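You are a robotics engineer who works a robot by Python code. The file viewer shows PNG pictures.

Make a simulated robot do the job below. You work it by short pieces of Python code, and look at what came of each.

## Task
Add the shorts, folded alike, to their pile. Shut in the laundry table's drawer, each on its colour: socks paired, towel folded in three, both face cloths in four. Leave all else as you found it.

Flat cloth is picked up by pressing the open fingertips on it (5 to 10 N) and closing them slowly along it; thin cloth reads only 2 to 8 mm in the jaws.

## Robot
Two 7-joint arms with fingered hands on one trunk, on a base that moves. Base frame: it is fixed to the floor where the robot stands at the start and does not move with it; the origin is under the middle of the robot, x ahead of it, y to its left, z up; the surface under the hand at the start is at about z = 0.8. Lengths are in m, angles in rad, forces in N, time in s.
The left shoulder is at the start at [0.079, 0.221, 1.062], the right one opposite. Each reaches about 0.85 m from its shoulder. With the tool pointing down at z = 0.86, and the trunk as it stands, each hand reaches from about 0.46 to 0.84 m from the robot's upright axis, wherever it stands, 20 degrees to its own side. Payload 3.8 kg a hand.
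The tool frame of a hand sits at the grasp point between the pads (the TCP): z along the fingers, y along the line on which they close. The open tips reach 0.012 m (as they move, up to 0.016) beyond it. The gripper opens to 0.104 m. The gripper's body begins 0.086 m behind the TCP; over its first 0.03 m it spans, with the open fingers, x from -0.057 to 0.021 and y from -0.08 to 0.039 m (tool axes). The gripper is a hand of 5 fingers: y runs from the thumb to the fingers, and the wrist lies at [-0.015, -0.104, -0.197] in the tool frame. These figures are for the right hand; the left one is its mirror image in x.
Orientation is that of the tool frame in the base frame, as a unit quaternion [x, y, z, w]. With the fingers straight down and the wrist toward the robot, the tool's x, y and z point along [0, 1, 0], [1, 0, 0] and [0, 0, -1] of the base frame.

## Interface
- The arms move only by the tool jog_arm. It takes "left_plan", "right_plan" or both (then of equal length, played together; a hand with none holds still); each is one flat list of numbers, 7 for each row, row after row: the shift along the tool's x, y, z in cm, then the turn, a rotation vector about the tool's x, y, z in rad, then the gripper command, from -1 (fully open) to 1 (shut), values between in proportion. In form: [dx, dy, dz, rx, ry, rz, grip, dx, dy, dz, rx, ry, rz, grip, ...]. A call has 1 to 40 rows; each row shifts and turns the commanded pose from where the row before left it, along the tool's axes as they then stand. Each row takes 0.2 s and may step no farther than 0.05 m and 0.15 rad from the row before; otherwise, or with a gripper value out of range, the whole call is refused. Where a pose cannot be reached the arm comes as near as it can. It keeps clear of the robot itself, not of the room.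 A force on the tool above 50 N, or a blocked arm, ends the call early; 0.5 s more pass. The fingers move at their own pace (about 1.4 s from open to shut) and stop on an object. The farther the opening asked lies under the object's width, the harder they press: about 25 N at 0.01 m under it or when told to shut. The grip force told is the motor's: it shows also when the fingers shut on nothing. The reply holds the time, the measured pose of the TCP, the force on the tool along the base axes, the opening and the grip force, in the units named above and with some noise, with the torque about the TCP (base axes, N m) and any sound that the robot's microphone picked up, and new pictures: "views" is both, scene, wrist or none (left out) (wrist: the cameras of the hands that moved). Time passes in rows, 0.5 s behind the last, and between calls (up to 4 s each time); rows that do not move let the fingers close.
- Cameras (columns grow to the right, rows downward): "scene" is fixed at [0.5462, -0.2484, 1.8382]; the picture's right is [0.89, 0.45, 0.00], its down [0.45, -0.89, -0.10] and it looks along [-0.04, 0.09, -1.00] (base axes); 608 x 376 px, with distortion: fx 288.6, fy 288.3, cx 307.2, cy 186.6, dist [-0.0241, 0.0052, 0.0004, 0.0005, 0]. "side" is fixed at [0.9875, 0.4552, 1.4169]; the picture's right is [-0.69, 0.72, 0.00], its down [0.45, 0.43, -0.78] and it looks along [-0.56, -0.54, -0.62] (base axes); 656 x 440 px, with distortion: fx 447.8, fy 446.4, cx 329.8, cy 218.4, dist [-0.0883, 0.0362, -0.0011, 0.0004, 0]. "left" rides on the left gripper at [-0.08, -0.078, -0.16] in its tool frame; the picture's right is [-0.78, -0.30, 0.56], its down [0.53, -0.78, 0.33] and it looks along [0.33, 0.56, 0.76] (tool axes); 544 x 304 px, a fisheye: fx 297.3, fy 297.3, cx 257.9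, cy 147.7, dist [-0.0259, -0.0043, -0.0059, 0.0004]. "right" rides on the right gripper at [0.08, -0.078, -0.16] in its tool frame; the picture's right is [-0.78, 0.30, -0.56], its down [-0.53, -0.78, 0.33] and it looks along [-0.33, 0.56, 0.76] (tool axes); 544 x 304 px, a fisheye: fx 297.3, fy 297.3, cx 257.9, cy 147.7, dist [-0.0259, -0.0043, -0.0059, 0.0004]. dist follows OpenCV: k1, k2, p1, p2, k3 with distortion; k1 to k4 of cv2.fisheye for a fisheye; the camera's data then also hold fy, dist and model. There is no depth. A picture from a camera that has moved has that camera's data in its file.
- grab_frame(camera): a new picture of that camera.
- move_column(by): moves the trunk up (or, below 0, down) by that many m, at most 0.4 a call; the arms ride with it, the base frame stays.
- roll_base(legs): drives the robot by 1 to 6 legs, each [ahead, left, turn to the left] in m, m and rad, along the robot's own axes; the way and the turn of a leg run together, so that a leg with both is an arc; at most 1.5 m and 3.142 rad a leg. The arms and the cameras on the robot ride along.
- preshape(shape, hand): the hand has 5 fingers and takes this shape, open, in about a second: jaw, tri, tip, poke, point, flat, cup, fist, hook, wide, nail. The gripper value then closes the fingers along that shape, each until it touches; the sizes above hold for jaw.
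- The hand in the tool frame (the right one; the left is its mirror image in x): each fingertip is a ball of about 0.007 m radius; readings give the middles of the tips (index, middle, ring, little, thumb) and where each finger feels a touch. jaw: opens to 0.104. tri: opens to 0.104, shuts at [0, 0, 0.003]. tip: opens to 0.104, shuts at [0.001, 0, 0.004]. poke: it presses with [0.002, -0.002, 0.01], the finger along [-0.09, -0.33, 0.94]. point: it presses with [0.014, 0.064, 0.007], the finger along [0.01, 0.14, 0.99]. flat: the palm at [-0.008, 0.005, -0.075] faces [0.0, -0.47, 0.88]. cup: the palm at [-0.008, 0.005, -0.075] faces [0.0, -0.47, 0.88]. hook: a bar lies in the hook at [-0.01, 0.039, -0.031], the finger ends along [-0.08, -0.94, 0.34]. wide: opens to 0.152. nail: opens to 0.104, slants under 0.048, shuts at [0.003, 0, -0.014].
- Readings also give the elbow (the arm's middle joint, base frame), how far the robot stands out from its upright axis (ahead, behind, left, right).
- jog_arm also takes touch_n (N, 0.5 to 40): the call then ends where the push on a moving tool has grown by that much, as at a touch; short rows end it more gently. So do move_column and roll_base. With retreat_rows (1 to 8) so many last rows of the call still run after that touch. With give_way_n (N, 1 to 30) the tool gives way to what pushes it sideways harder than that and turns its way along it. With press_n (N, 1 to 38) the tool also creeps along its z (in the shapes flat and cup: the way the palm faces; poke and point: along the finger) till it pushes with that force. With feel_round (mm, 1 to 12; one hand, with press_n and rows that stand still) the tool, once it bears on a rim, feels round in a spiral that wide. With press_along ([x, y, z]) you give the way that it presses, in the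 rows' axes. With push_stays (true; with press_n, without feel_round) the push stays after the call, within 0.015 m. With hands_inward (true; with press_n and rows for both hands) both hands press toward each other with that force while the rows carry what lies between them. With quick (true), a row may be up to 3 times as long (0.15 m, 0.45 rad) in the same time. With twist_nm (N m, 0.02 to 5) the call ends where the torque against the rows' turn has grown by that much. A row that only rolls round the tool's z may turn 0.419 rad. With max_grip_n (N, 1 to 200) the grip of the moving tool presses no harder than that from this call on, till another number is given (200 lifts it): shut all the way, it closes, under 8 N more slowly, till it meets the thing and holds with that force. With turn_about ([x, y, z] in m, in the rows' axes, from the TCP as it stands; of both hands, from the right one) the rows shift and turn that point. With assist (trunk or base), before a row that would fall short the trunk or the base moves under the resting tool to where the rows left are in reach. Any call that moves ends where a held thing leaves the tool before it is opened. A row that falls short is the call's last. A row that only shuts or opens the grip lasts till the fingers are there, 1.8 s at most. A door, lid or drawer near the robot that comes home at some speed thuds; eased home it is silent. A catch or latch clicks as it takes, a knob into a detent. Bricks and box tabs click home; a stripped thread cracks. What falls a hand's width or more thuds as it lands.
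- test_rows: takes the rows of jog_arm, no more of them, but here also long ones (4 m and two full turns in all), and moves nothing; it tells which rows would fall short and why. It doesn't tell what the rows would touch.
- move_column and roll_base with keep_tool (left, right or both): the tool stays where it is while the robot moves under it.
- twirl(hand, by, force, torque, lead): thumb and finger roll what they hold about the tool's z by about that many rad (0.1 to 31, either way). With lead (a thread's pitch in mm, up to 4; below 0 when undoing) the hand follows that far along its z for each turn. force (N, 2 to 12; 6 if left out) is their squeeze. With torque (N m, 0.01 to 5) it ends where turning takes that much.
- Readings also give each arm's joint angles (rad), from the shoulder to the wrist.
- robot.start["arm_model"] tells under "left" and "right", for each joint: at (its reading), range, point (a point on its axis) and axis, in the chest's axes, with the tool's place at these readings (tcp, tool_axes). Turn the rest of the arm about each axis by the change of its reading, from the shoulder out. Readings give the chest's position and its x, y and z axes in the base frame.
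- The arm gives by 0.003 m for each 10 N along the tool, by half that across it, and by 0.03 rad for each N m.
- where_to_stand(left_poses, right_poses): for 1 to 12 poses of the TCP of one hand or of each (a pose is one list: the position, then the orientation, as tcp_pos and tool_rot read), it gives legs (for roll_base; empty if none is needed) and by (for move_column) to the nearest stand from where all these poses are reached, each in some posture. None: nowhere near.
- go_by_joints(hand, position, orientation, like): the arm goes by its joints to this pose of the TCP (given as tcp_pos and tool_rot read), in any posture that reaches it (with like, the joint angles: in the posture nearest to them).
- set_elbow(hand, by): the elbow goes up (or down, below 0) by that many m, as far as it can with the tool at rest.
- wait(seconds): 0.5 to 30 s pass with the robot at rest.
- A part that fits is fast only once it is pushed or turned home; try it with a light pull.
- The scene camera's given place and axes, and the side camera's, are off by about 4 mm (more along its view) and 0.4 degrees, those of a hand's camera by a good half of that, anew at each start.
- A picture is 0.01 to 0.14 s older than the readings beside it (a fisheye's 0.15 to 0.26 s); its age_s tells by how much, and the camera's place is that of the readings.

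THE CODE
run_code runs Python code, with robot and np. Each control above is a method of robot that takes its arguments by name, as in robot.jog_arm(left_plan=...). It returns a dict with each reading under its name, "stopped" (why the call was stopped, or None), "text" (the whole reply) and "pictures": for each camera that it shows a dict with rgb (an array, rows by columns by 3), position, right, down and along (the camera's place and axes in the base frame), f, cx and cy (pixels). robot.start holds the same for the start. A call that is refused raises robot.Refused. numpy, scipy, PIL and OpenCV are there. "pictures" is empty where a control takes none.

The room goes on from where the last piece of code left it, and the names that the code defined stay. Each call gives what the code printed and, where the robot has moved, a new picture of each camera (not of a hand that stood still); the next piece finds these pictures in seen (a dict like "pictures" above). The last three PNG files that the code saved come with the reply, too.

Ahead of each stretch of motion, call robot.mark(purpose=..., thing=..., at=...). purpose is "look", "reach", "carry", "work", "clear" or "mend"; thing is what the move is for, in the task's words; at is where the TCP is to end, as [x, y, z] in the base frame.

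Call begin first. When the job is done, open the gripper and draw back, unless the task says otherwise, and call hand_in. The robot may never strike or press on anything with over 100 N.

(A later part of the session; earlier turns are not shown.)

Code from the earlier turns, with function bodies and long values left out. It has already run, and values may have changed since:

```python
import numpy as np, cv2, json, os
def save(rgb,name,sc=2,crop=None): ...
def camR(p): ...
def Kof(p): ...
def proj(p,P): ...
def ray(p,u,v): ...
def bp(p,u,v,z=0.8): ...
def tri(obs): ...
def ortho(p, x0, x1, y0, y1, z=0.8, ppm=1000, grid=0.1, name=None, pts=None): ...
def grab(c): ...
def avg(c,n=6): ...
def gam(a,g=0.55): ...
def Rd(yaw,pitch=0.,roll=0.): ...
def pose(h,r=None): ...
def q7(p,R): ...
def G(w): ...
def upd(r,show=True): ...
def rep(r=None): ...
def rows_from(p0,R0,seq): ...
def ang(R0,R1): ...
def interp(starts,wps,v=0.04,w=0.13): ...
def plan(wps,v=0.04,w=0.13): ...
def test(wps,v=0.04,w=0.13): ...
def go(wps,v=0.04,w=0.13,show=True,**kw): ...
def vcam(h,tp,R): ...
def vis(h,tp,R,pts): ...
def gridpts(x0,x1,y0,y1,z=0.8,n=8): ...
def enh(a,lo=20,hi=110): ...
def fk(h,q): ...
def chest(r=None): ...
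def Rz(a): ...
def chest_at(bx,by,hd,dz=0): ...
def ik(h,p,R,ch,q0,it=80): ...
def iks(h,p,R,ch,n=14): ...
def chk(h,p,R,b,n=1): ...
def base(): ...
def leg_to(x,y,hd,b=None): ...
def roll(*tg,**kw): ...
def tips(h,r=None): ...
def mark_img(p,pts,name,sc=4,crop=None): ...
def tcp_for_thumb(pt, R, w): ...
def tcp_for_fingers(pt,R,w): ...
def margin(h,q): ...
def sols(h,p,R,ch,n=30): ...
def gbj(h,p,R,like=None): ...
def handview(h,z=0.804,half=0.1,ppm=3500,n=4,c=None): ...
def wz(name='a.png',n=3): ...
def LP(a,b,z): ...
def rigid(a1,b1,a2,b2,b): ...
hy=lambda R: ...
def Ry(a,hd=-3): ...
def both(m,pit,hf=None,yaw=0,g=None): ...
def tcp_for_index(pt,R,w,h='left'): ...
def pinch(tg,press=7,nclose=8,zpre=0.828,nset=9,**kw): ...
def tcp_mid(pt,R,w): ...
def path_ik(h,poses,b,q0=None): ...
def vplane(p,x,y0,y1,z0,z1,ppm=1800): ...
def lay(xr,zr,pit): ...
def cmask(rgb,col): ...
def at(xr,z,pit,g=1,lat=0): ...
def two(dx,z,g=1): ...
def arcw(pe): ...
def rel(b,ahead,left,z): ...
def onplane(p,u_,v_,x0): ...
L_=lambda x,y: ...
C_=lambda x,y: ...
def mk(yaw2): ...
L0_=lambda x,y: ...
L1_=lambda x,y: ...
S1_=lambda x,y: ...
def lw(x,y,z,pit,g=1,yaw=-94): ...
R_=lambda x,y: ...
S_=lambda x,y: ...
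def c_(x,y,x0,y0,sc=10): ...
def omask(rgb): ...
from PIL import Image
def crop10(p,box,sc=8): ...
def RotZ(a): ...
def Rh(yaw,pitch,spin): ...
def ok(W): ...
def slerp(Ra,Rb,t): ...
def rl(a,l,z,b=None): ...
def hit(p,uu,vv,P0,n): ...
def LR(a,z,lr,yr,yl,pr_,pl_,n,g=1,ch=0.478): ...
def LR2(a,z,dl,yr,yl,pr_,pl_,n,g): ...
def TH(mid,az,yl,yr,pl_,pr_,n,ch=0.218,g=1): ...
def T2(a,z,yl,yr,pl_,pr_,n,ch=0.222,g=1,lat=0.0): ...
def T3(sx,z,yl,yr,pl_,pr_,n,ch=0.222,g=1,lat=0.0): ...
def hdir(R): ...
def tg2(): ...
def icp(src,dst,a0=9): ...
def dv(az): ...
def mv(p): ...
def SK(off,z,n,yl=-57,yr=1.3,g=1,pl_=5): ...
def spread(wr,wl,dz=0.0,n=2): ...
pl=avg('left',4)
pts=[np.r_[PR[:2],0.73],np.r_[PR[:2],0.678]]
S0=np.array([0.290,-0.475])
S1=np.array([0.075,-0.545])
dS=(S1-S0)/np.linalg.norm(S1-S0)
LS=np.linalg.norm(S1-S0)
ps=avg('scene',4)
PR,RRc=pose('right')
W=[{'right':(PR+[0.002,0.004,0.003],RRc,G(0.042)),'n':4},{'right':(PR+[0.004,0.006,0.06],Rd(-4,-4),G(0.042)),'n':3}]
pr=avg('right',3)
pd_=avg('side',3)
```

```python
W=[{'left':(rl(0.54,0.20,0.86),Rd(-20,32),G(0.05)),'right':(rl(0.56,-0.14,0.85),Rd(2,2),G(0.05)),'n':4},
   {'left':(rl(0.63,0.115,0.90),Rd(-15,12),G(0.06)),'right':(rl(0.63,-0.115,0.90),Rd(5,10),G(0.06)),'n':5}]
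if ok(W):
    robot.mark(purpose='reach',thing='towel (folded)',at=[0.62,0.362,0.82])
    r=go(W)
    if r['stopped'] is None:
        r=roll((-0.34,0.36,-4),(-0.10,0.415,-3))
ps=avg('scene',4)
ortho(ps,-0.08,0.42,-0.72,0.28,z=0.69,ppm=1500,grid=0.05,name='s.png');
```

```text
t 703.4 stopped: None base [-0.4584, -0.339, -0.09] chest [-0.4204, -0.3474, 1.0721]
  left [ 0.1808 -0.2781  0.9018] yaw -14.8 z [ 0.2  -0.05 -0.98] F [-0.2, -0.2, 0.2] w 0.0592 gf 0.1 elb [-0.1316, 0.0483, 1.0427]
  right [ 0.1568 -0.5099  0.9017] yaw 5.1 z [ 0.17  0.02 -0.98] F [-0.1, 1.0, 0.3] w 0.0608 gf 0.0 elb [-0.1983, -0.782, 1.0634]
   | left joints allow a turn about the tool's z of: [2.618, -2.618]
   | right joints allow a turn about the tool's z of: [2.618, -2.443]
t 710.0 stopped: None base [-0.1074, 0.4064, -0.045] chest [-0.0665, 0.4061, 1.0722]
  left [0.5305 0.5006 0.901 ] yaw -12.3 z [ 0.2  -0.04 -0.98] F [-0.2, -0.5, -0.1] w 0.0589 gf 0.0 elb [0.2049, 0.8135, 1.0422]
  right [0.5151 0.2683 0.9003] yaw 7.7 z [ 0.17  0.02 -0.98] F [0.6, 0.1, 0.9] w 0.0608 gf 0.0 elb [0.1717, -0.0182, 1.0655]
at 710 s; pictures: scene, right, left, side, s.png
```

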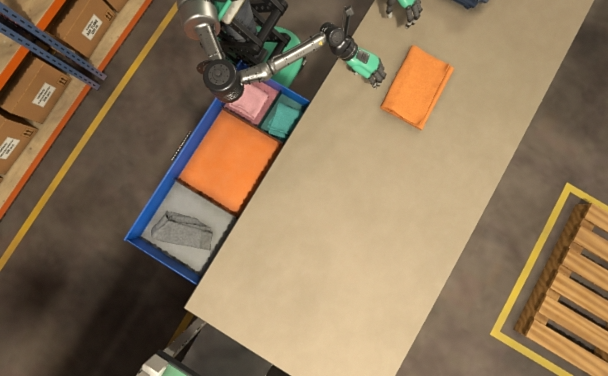

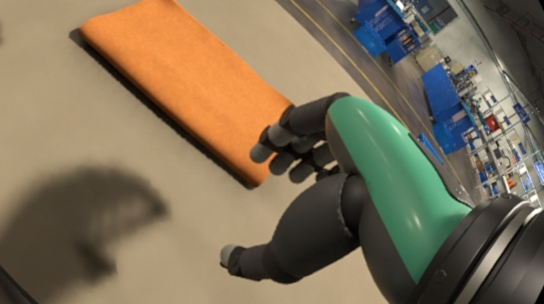

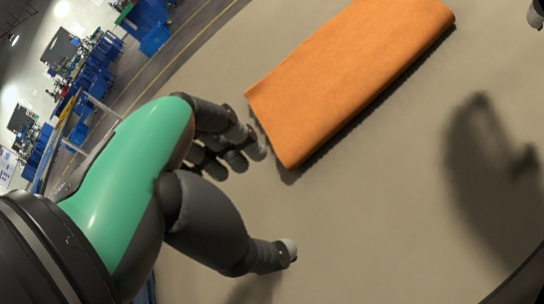

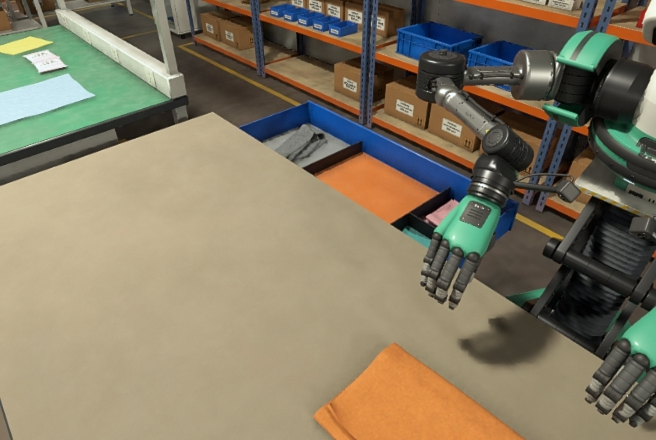

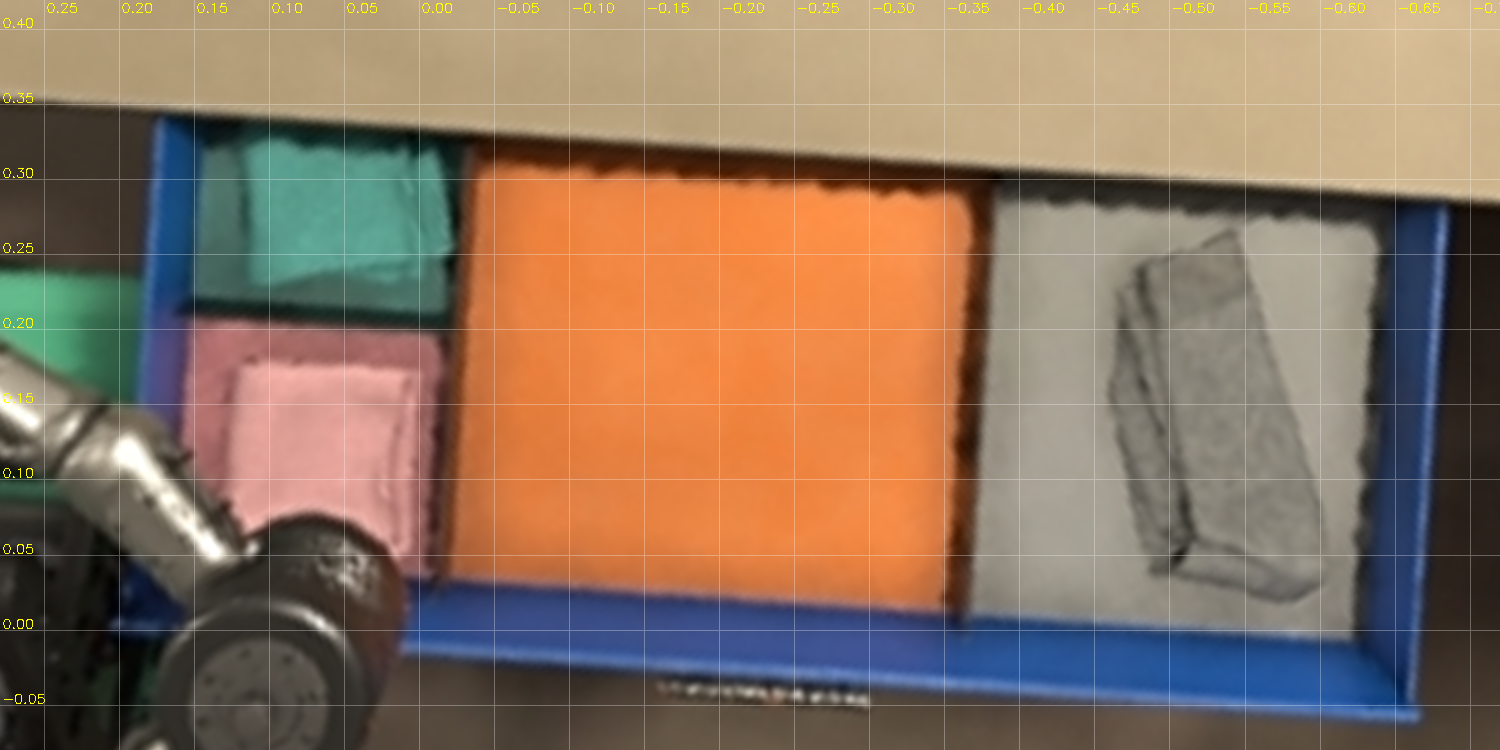

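```python
pl=avg('left',3); pr=avg('right',3); pd_=avg('side',3)
ortho(pl,0.55,0.82,0.18,0.55,z=0.812,ppm=3000,grid=0.05,name='l.png')
ortho(pr,0.55,0.82,0.18,0.55,z=0.812,ppm=3000,grid=0.05,name='r.png')
ortho(ps,0.55,0.82,0.18,0.55,z=0.815,ppm=3000,grid=0.05,name='s.png');
```

```text
at 710 s; pictures: l.png, r.png, s.png
```

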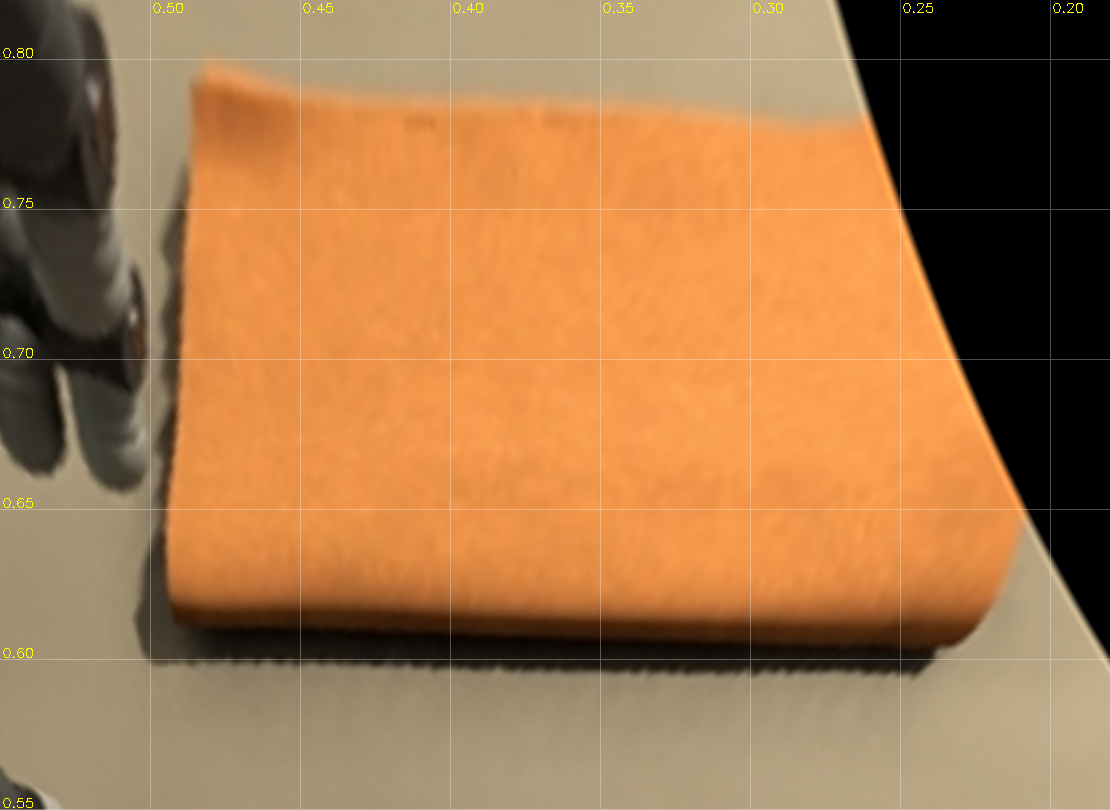

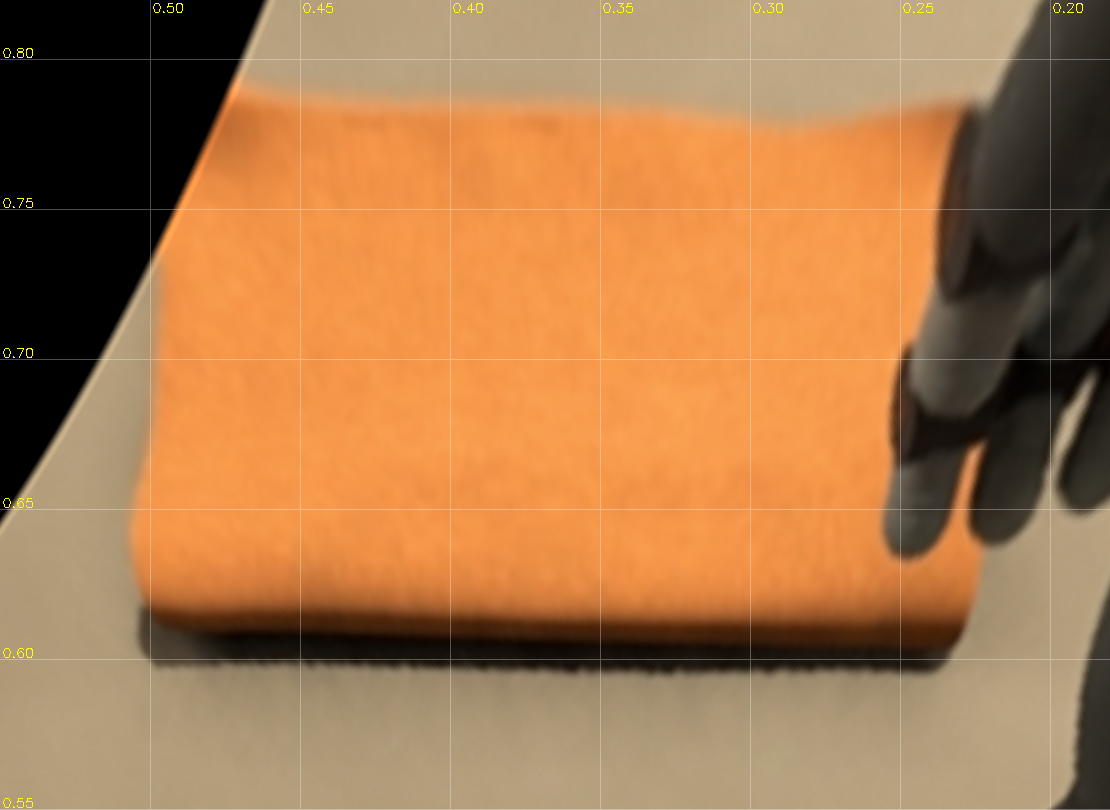

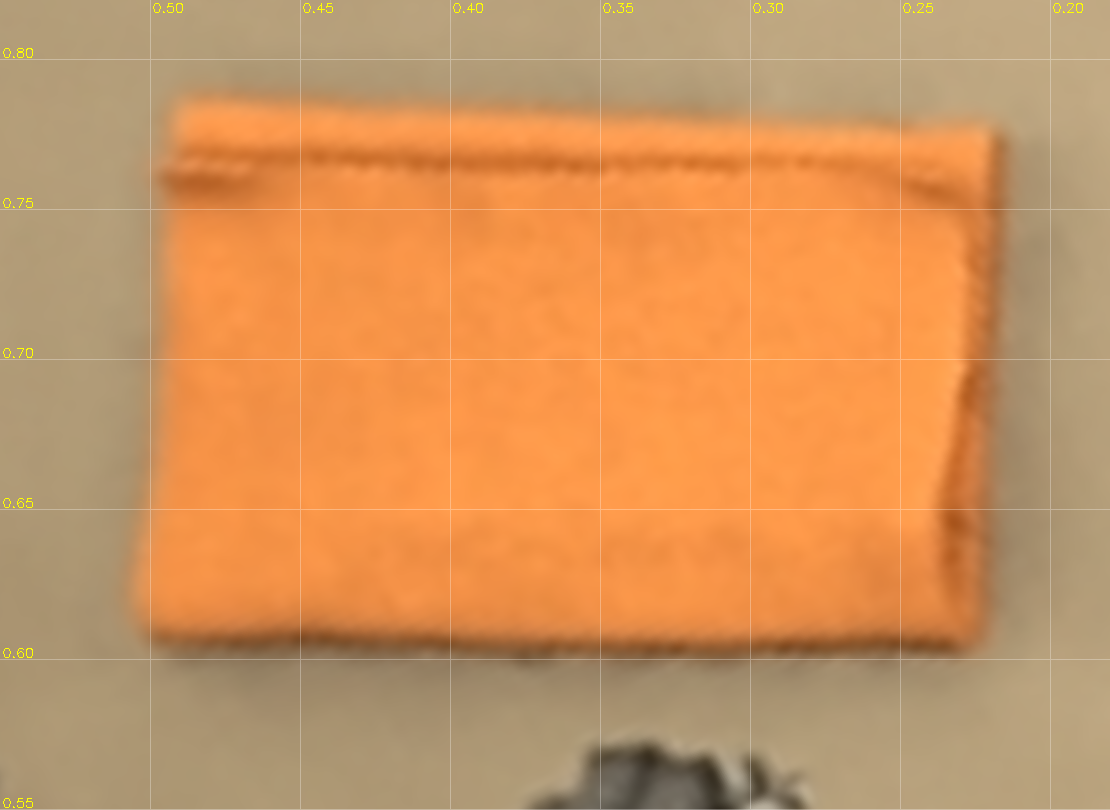

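```python
b=base(); bT=(b[0],b[1],np.degrees(b[2]))
w=0.06; RLp=Rd(-5,10); RRp=Rd(2,10)
tl=tcp_for_thumb(np.array([0.610-0.013,0.463,0.8]),RLp,w); tr=tcp_for_thumb(np.array([0.6045-0.013,0.263,0.8]),RRp,w)
print(tl,tr)
W=[{'left':(np.r_[tl[:2],0.86],RLp,G(w)),'right':(np.r_[tr[:2],0.86],RRp,G(w)),'n':4}]
if ok(W+[{'left':(np.r_[tl[0]+0.012,tl[1],0.812],RLp,G(w)),'right':(np.r_[tr[0]+0.012,tr[1],0.812],RRp,G(w)),'n':3},{'left':(np.r_[tl[0]+0.06,tl[1],1.0],Rd(-5,25),1),'right':(np.r_[tr[0]+0.06,tr[1],1.0],Rd(2,25),1),'n':6}]):
    robot.mark(purpose='reach',thing='towel (folded)',at=np.r_[tl[:2],0.815].tolist())
    r=go(W)
    r=pinch({'left':(tl[:2],RLp,0.012),'right':(tr[:2],RRp,0.012)},press=7,nclose=8,zpre=0.825,nset=6,max_grip_n=20)
    pl=avg('left',2); pr=avg('right',2); pd_=avg('side',3)
    W_=Image.new('RGB',(1600,800))
    W_.paste(crop10(pl,(180,110,340,270),5),(0,0)); W_.paste(crop10(pr,(170,110,330,270),5),(800,0)); W_.save('a.png')
    ps=avg('scene',3); ortho(ps,0.52,0.82,0.16,0.58,z=0.815,ppm=2500,grid=0.05,name='s.png')
```

```text
[0.6338 0.4598 0.8065] [0.6284 0.2643 0.8065]
t 711.9 stopped: None base [-0.1076, 0.4063, -0.045] chest [-0.0681, 0.4053, 1.0736]
  left [0.6335 0.4584 0.8607] yaw -5.0 z [ 0.17 -0.02 -0.99] F [1.1, 0.3, 0.1] w 0.0589 gf 0.0 elb [0.2596, 0.7119, 1.0318]
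  right [0.629  0.2618 0.8588] yaw 2.1 z [ 0.18  0.01 -0.98] F [-0.5, 0.0, 0.6] w 0.0608 gf 0.1 elb [0.2241, 0.0538, 1.0441]
   | left joints allow a turn about the tool's z of: [1.222, -1.222]
   | right joints allow a turn about the tool's z of: [1.222, -1.222]
pressed {'left': (array([0.6355, 0.4575, 0.8195]), [0.6, 0.0, 6.9], [0.02, 0.22, 0.03]), 'right': (array([0.6303, 0.2661, 0.8172]), [-0.6, -0.3, 5.9], [-0.01, 0.26, 0.02])} None
t 716.8 stopped: None base [-0.1076, 0.4063, -0.045] chest [-0.071, 0.4045, 1.0724]
  left [0.6478 0.4571 0.817 ] yaw -5.1 z [ 0.18 -0.02 -0.98] F [-0.6, -0.1, 8.4] w 0.0155 gf 20.1 elb [0.2579, 0.6942, 1.0097]
  right [0.6428 0.2653 0.8168] yaw 2.1 z [ 0.17  0.   -0.98] F [-0.5, -0.4, 6.6] w 0.0186 gf 19.8 elb [0.2295, 0.0723, 1.0226]
   | left joints allow a turn about the tool's z of: [1.047, -1.047]
   | right joints allow a turn about the tool's z of: [1.047, -1.047]
at 717 s; pictures: scene, right, left, side, a.png, s.png
```

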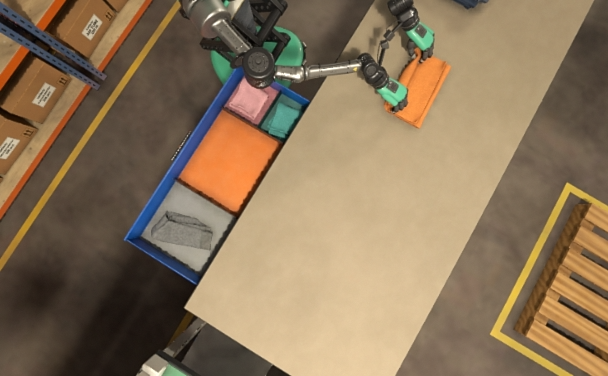

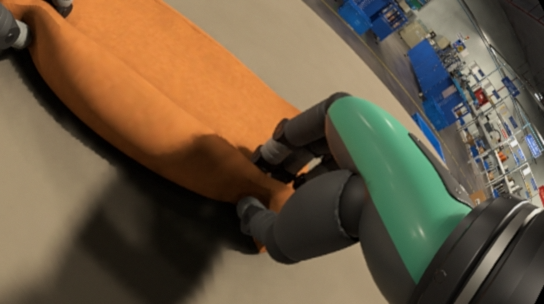

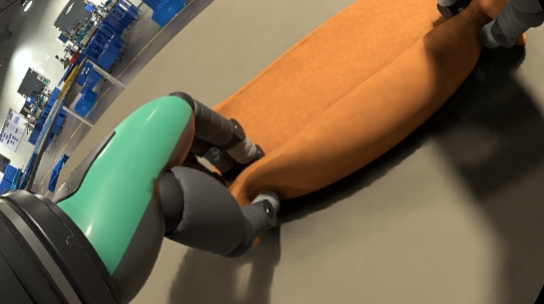

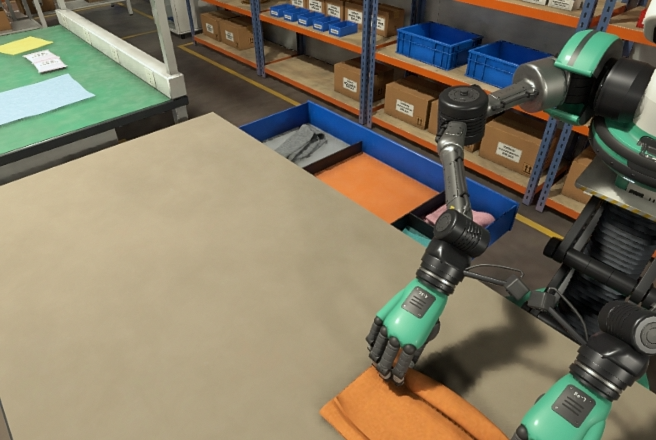

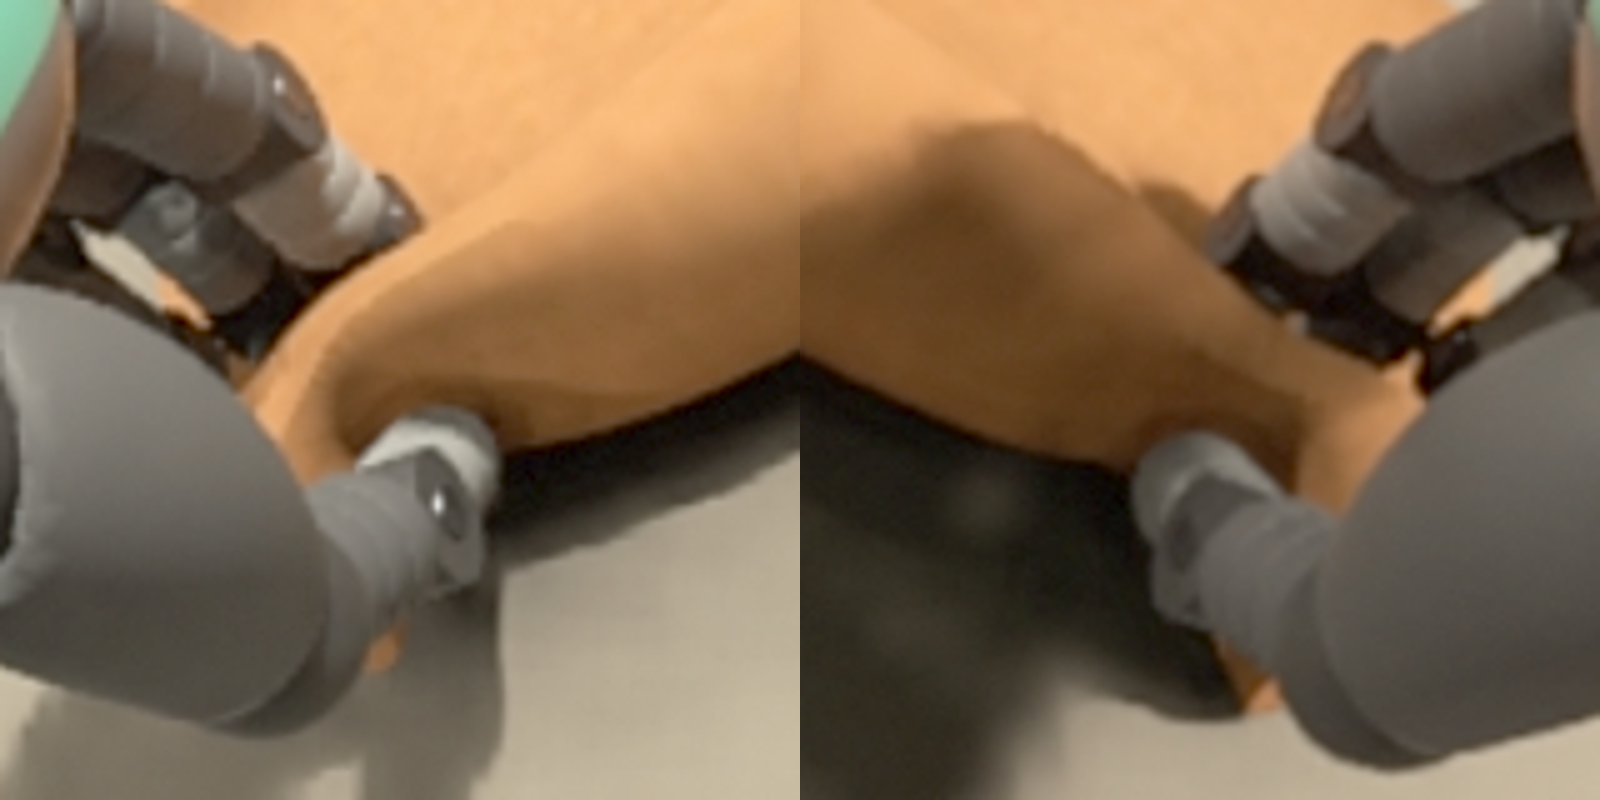

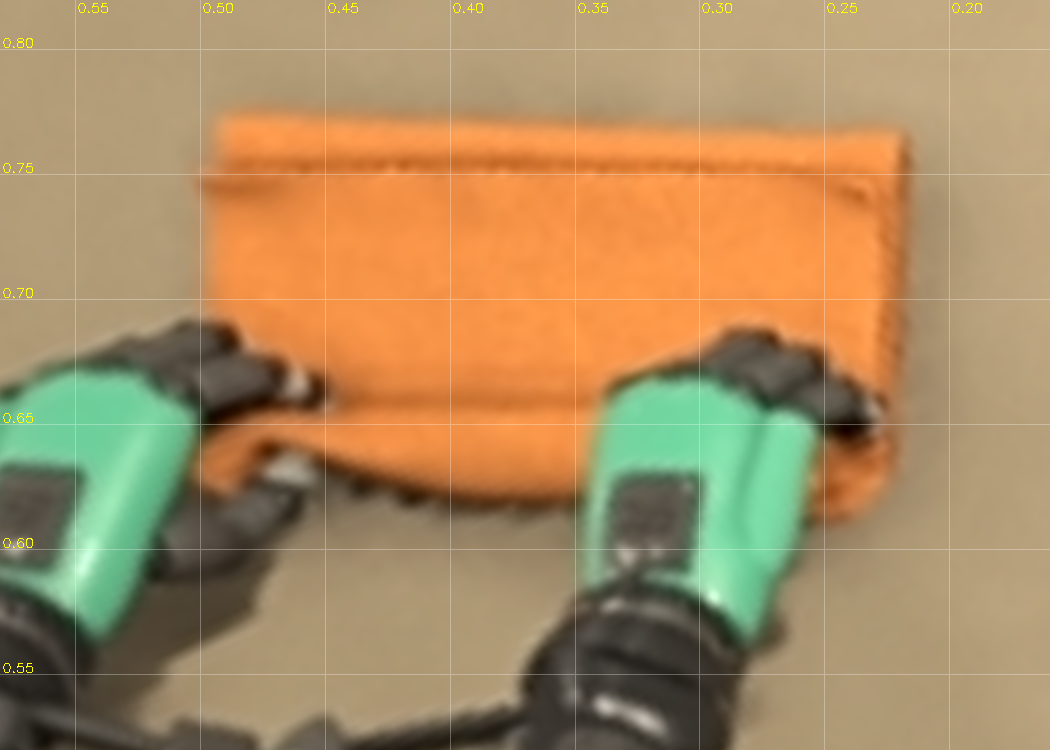

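```python
PL,_=pose('left'); PR,_=pose('right'); CH=np.linalg.norm(PL-PR)+0.003; mid=(PL+PR)/2
def T4(m,pit,n,hd=-1.5,g=1,ch=None): return TH(m,hd+90,hd-3.5,hd+3.5,pit,pit,n,ch or CH,g)
W=[T4(mid+[0.008,0,0.045],11,3),T4(mid+[0.03,0,0.11],14,3),T4(mid+[0.035,0.003,0.175],16,3)]
if ok(W):
    robot.mark(purpose='carry',thing='towel (folded)',at=[0.11,-0.185,0.71])
    r=go(W,max_grip_n=20)
pl=avg('left',2); pr=avg('right',2); pd_=avg('side',3); ps=avg('scene',3)
save(gam(pd_['rgb'],0.8),'d.png',4,crop=(330,240,620,440))
save(gam(ps['rgb'],0.7),'s.png',9,crop=(370,10,480,130))
W_=Image.new('RGB',(1632,456)); W_.paste(Image.fromarray(gam(pl['rgb'],0.6).astype('uint8')).resize((816,456)),(0,0)); W_.paste(Image.fromarray(gam(pr['rgb'],0.6).astype('uint8')).resize((816,456)),(816,0)); W_.save('a.png')
```

```text
t 719.1 stopped: None base [-0.1076, 0.4063, -0.045] chest [-0.0681, 0.4054, 1.0712]
  left [0.6837 0.459  0.9862] yaw -5.0 z [ 0.26 -0.02 -0.97] F [0.1, -4.2, 0.0] w 0.0096 gf 20.4 elb [0.268, 0.672, 1.0803]
  right [0.6771 0.2651 0.9859] yaw 1.9 z [ 0.27  0.01 -0.96] F [0.4, 2.7, -0.6] w 0.0118 gf 20.4 elb [0.2381, 0.0914, 1.0911]
   | left joints allow a turn about the tool's z of: [0.873, -0.873]
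   | right joints allow a turn about the tool's z of: [0.873, -0.873]
at 720 s; pictures: scene, right, left, side, d.png, s.png, a.png
```

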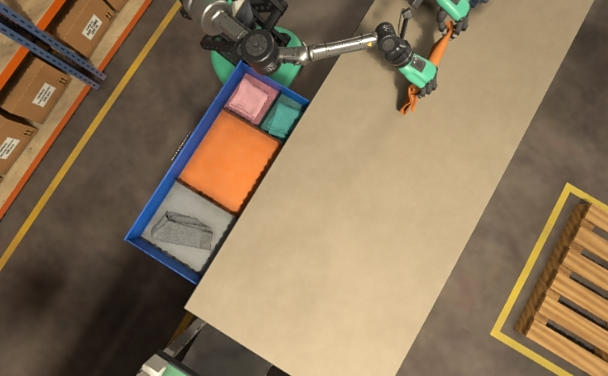

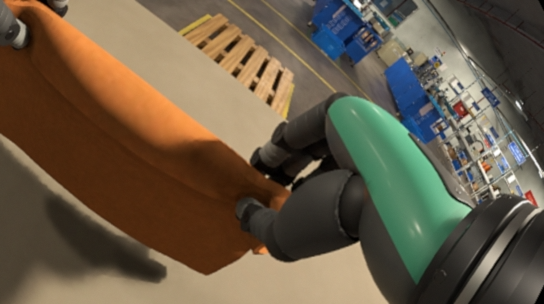

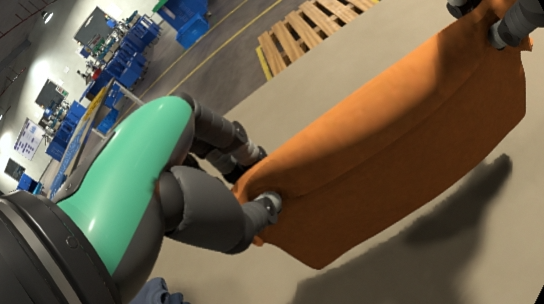

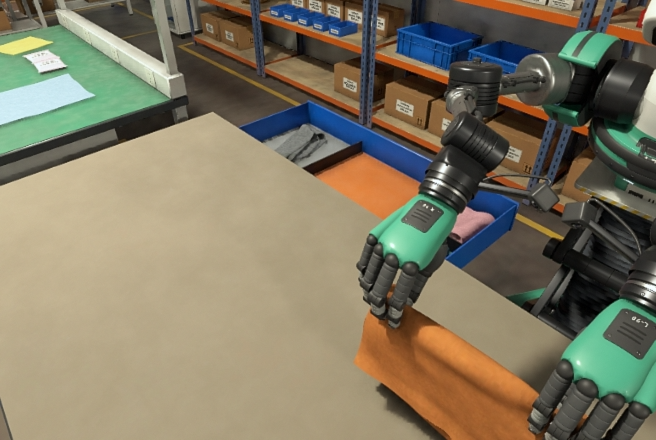

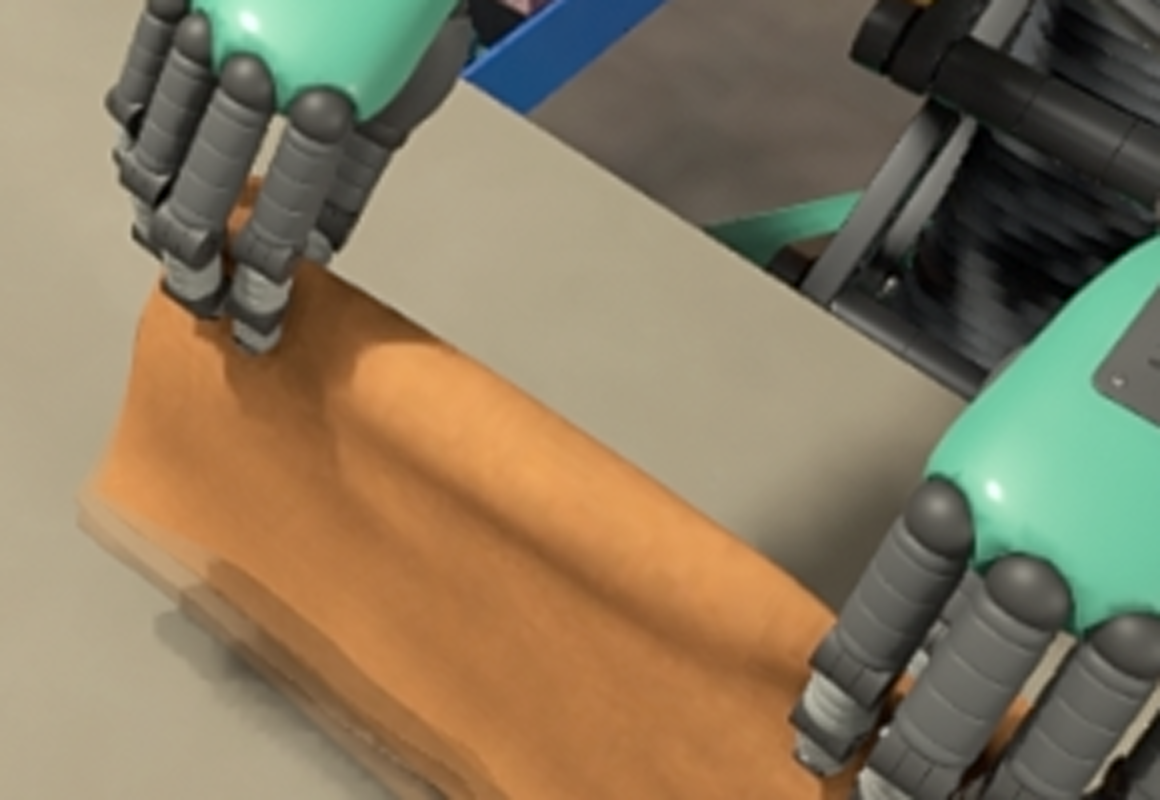

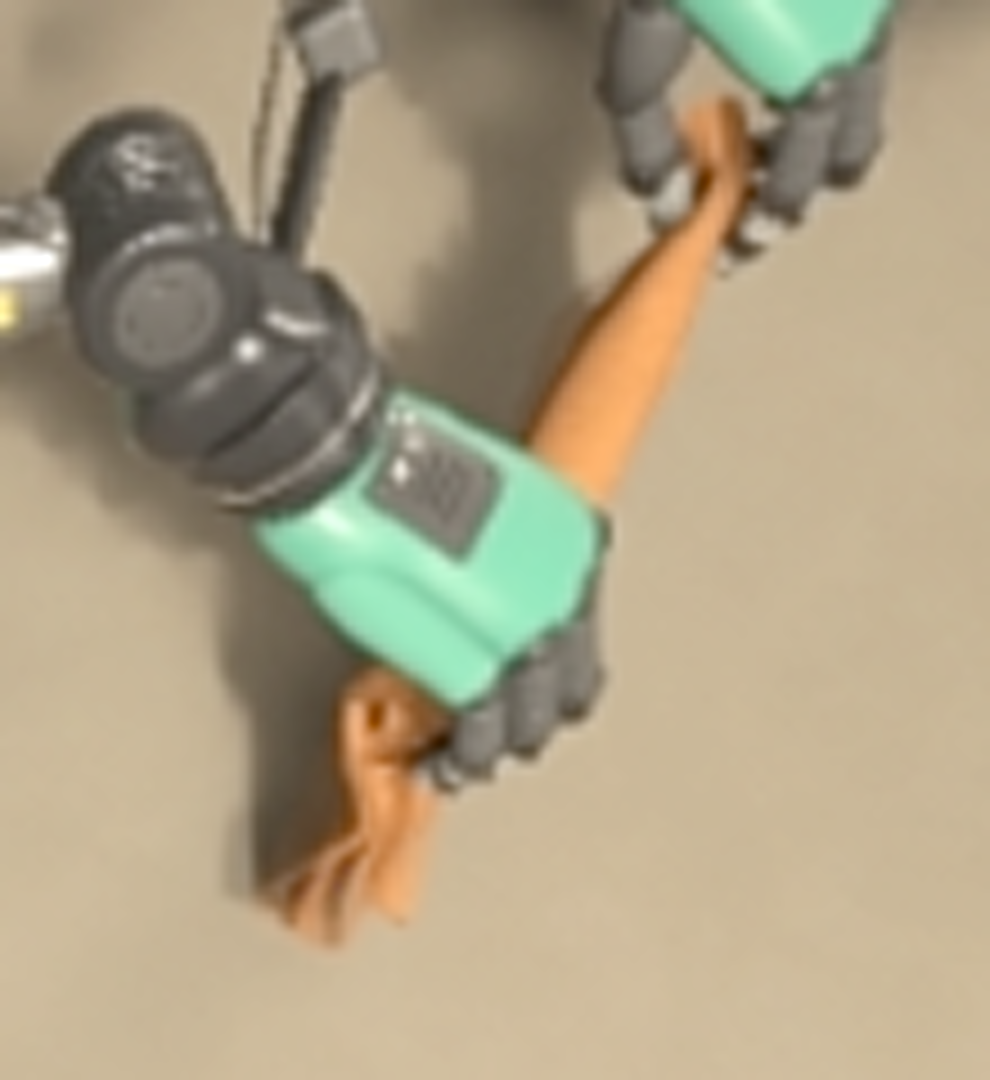

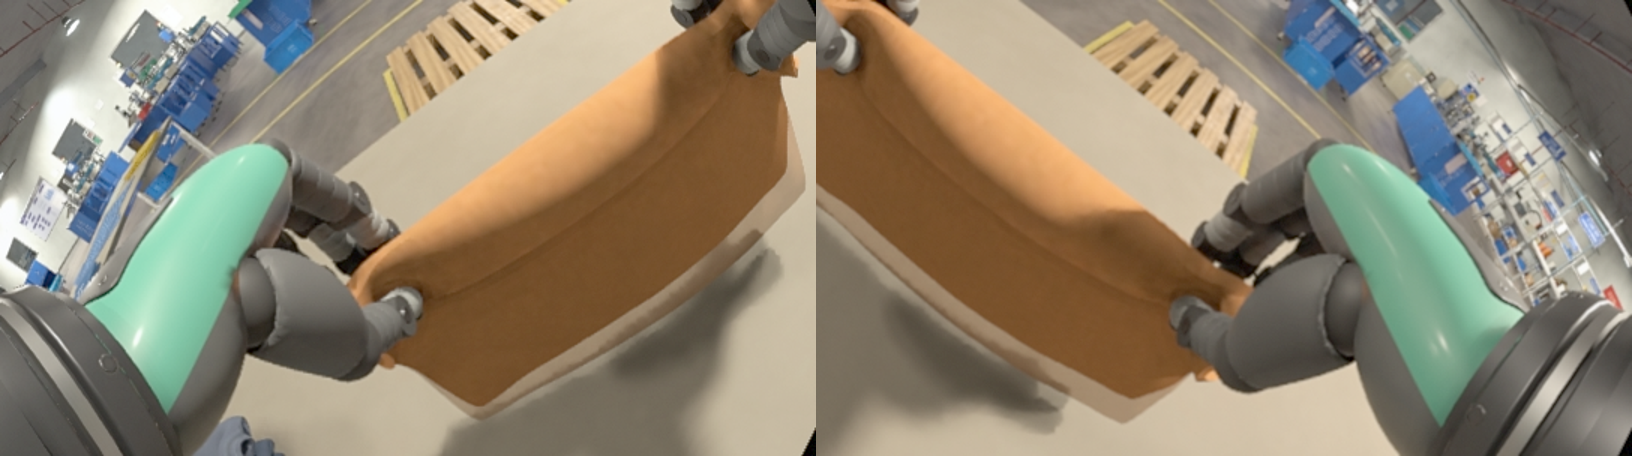

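```python
print(base()); print(pose('left')); print(pose('right'))
p=avg('scene',2); save(p['rgb'],'s.png',2)
p2=avg('side',2); save(p2['rgb'],'d.png',2)
```

```text
[-0.1076  0.4063 -0.045 ]
(array([0.6837, 0.459 , 0.9862]), array([[ 0.0867,  0.9613,  0.2614],
       [ 0.9962, -0.0841, -0.0212],
       [ 0.0016,  0.2622, -0.965 ]]))
(array([0.6771, 0.2651, 0.9859]), array([[-0.0348,  0.9618,  0.2717],
       [ 0.9994,  0.0325,  0.0131],
       [ 0.0037,  0.272 , -0.9623]]))
at 723 s; pictures: s.png, d.png
```

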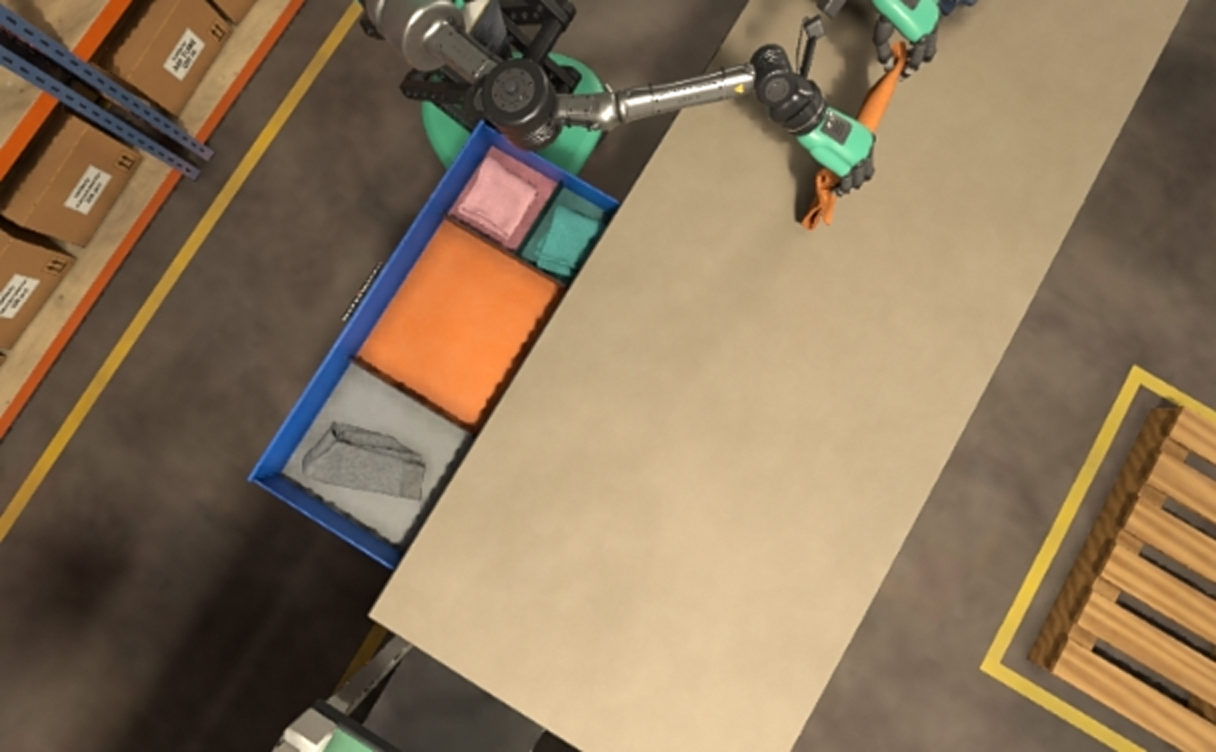

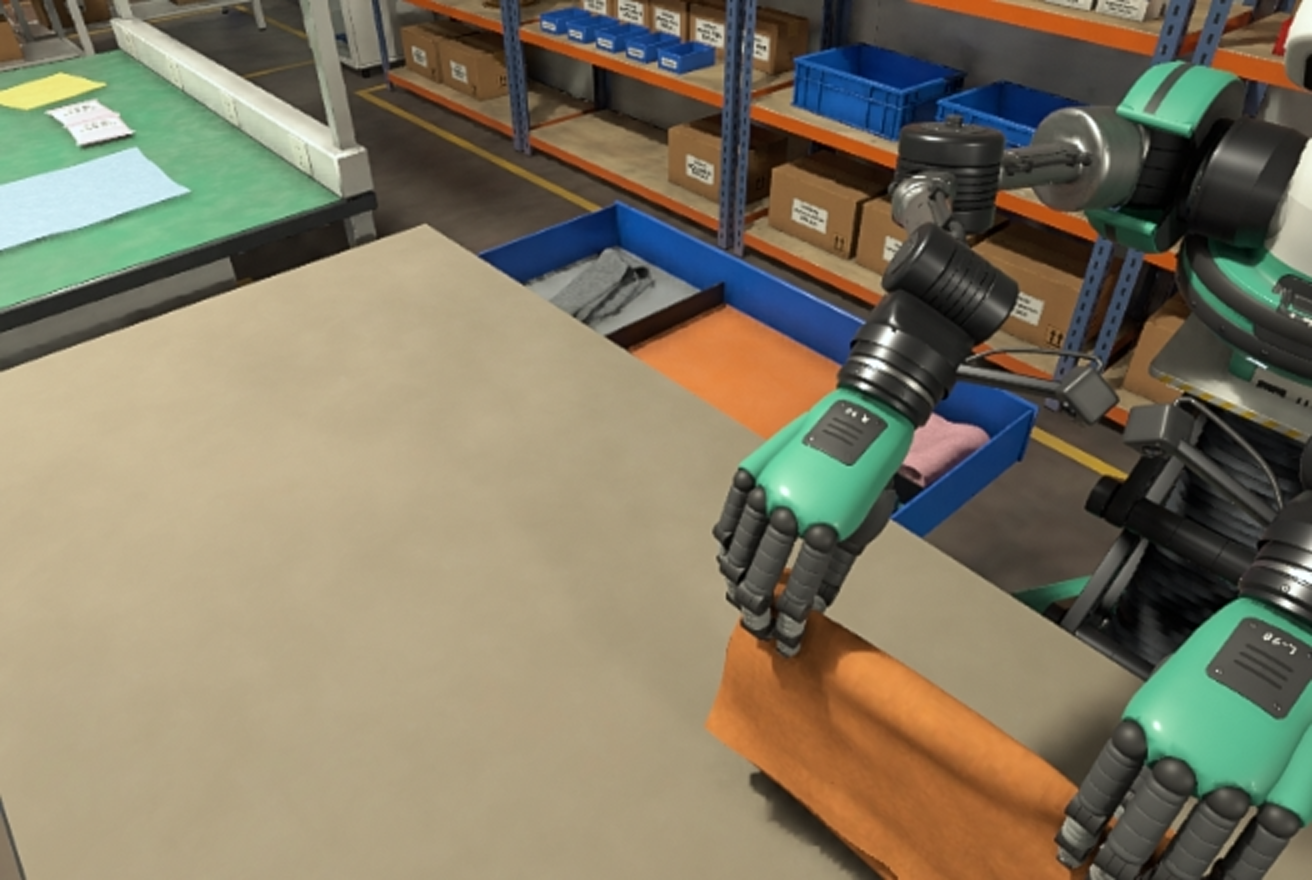

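```python
bT=(-0.42,-0.137,-4)
for h,s,yw in(('left',1,-7.5),('right',-1,-0.5)):
    path_ik(h,[(rl(0.79,s*0.097,0.986),Rd(yw,16)),(rl(0.72,s*0.097,0.86),Rd(yw,10)),(rl(0.68,s*0.097,0.81),Rd(yw,5)),(rl(0.60,s*0.097,0.76),Rd(yw,0)),(rl(0.535,s*0.097,0.708),Rd(yw,-8))],bT)
```

```text
left [ 0.375 -0.095  0.986] [ 1.84  0.35 -1.32  1.01  0.9  -1.04  0.68] err 0.000 m 0.75 [-0.04  0.13  1.08]
   left [ 0.305 -0.09   0.86 ] [ 1.65  0.54 -1.4   1.39  0.79 -1.07  0.93] err 0.000 m 0.94 [-0.05  0.18  1.02]
   left [ 0.265 -0.088  0.81 ] [ 1.58  0.59 -1.43  1.5   0.78 -1.1   0.99] err 0.000 m 0.90 [-0.06  0.2   1.01]
   left [ 0.185 -0.082  0.76 ] [ 1.49  0.71 -1.48  1.76  0.73 -1.18  1.13] err 0.000 m 0.75 [-0.08  0.23  0.99]
   left [ 0.12  -0.078  0.708] [ 1.41  0.75 -1.52  1.86  0.75 -1.22  1.18] err 0.000 m 0.65 [-0.1   0.24  0.97]
   right [ 0.361 -0.289  0.986] [ 1.9   0.36 -1.44  1.01  0.99 -1.    0.72] err 0.000 m 0.76 [-0.08 -0.46  1.09]
   right [ 0.291 -0.284  0.86 ] [ 1.74  0.54 -1.53  1.39  0.85 -1.02  0.98] err 0.000 m 0.95 [-0.1  -0.51  1.04]
   right [ 0.252 -0.281  0.81 ] [ 1.68  0.59 -1.56  1.5   0.84 -1.05  1.04] err 0.000 m 0.96 [-0.11 -0.52  1.03]
   right [ 0.172 -0.276  0.76 ] [ 1.6   0.71 -1.61  1.76  0.78 -1.13  1.19] err 0.000 m 0.75 [-0.13 -0.55  1.01]
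   right [ 0.107 -0.271  0.708] [ 1.53  0.75 -1.66  1.86  0.79 -1.16  1.24] err 0.000 m 0.65 [-0.14 -0.55  0.99]
at 723 s; pictures: none, as the robot has not moved
```

```python
robot.mark(purpose='carry',thing='towel',at=[0.368,-0.198,0.986])
r=roll((-0.36,0.35,-3.5),(-0.42,-0.137,-4))
b=base(); bT=(b[0],b[1],np.degrees(b[2])); print(bT)
```

```text
t 727.6 stopped: None base [-0.4131, -0.132, -0.063] chest [-0.3756, -0.1352, 1.0726]
  left [ 0.3783 -0.0945  0.985 ] yaw -6.1 z [ 0.26 -0.03 -0.96] F [-0.5, -3.0, -0.9] w 0.0096 gf 20.3 elb [-0.0345, 0.1271, 1.0762]
  right [ 0.3668 -0.2897  0.9854] yaw 1.0 z [ 0.27  0.01 -0.96] F [0.4, 2.7, -0.8] w 0.0116 gf 20.1 elb [-0.0723, -0.4554, 1.0897]
(np.float64(-0.4131), np.float64(-0.132), np.float64(-3.6096341093241864))
at 728 s; pictures: scene, right, left, side
```

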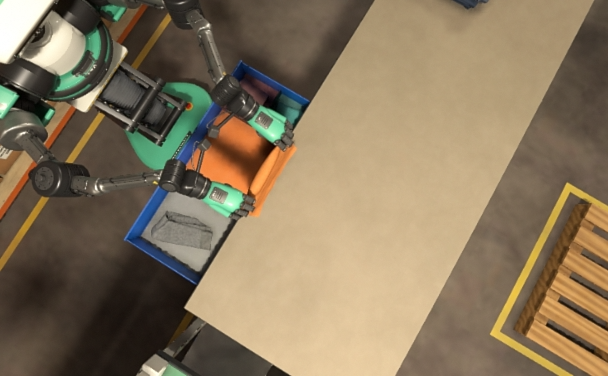

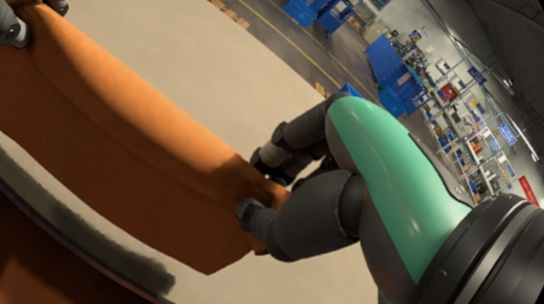

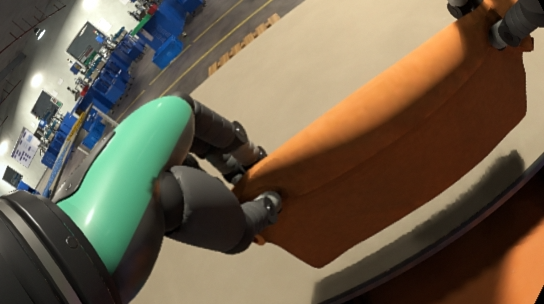

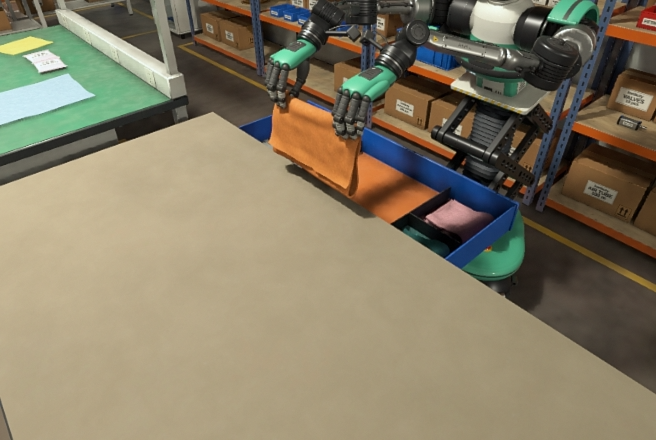

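```python
ps=avg('scene',2); pd=avg('side',2)
save(pd['rgb'],'d.png',5,(240,70,420,230))
ortho(ps,-0.05,0.5,-0.5,0.2,z=0.68,ppm=1400,name='o.png')
pl=robot.grab_frame(camera='left')
pl=pl['pictures']['left'] if 'pictures' in pl else pl
save(gam(pl['rgb'],0.7),'l.png',2.4)
```

```text
at 728 s; pictures: d.png, o.png, l.png
```

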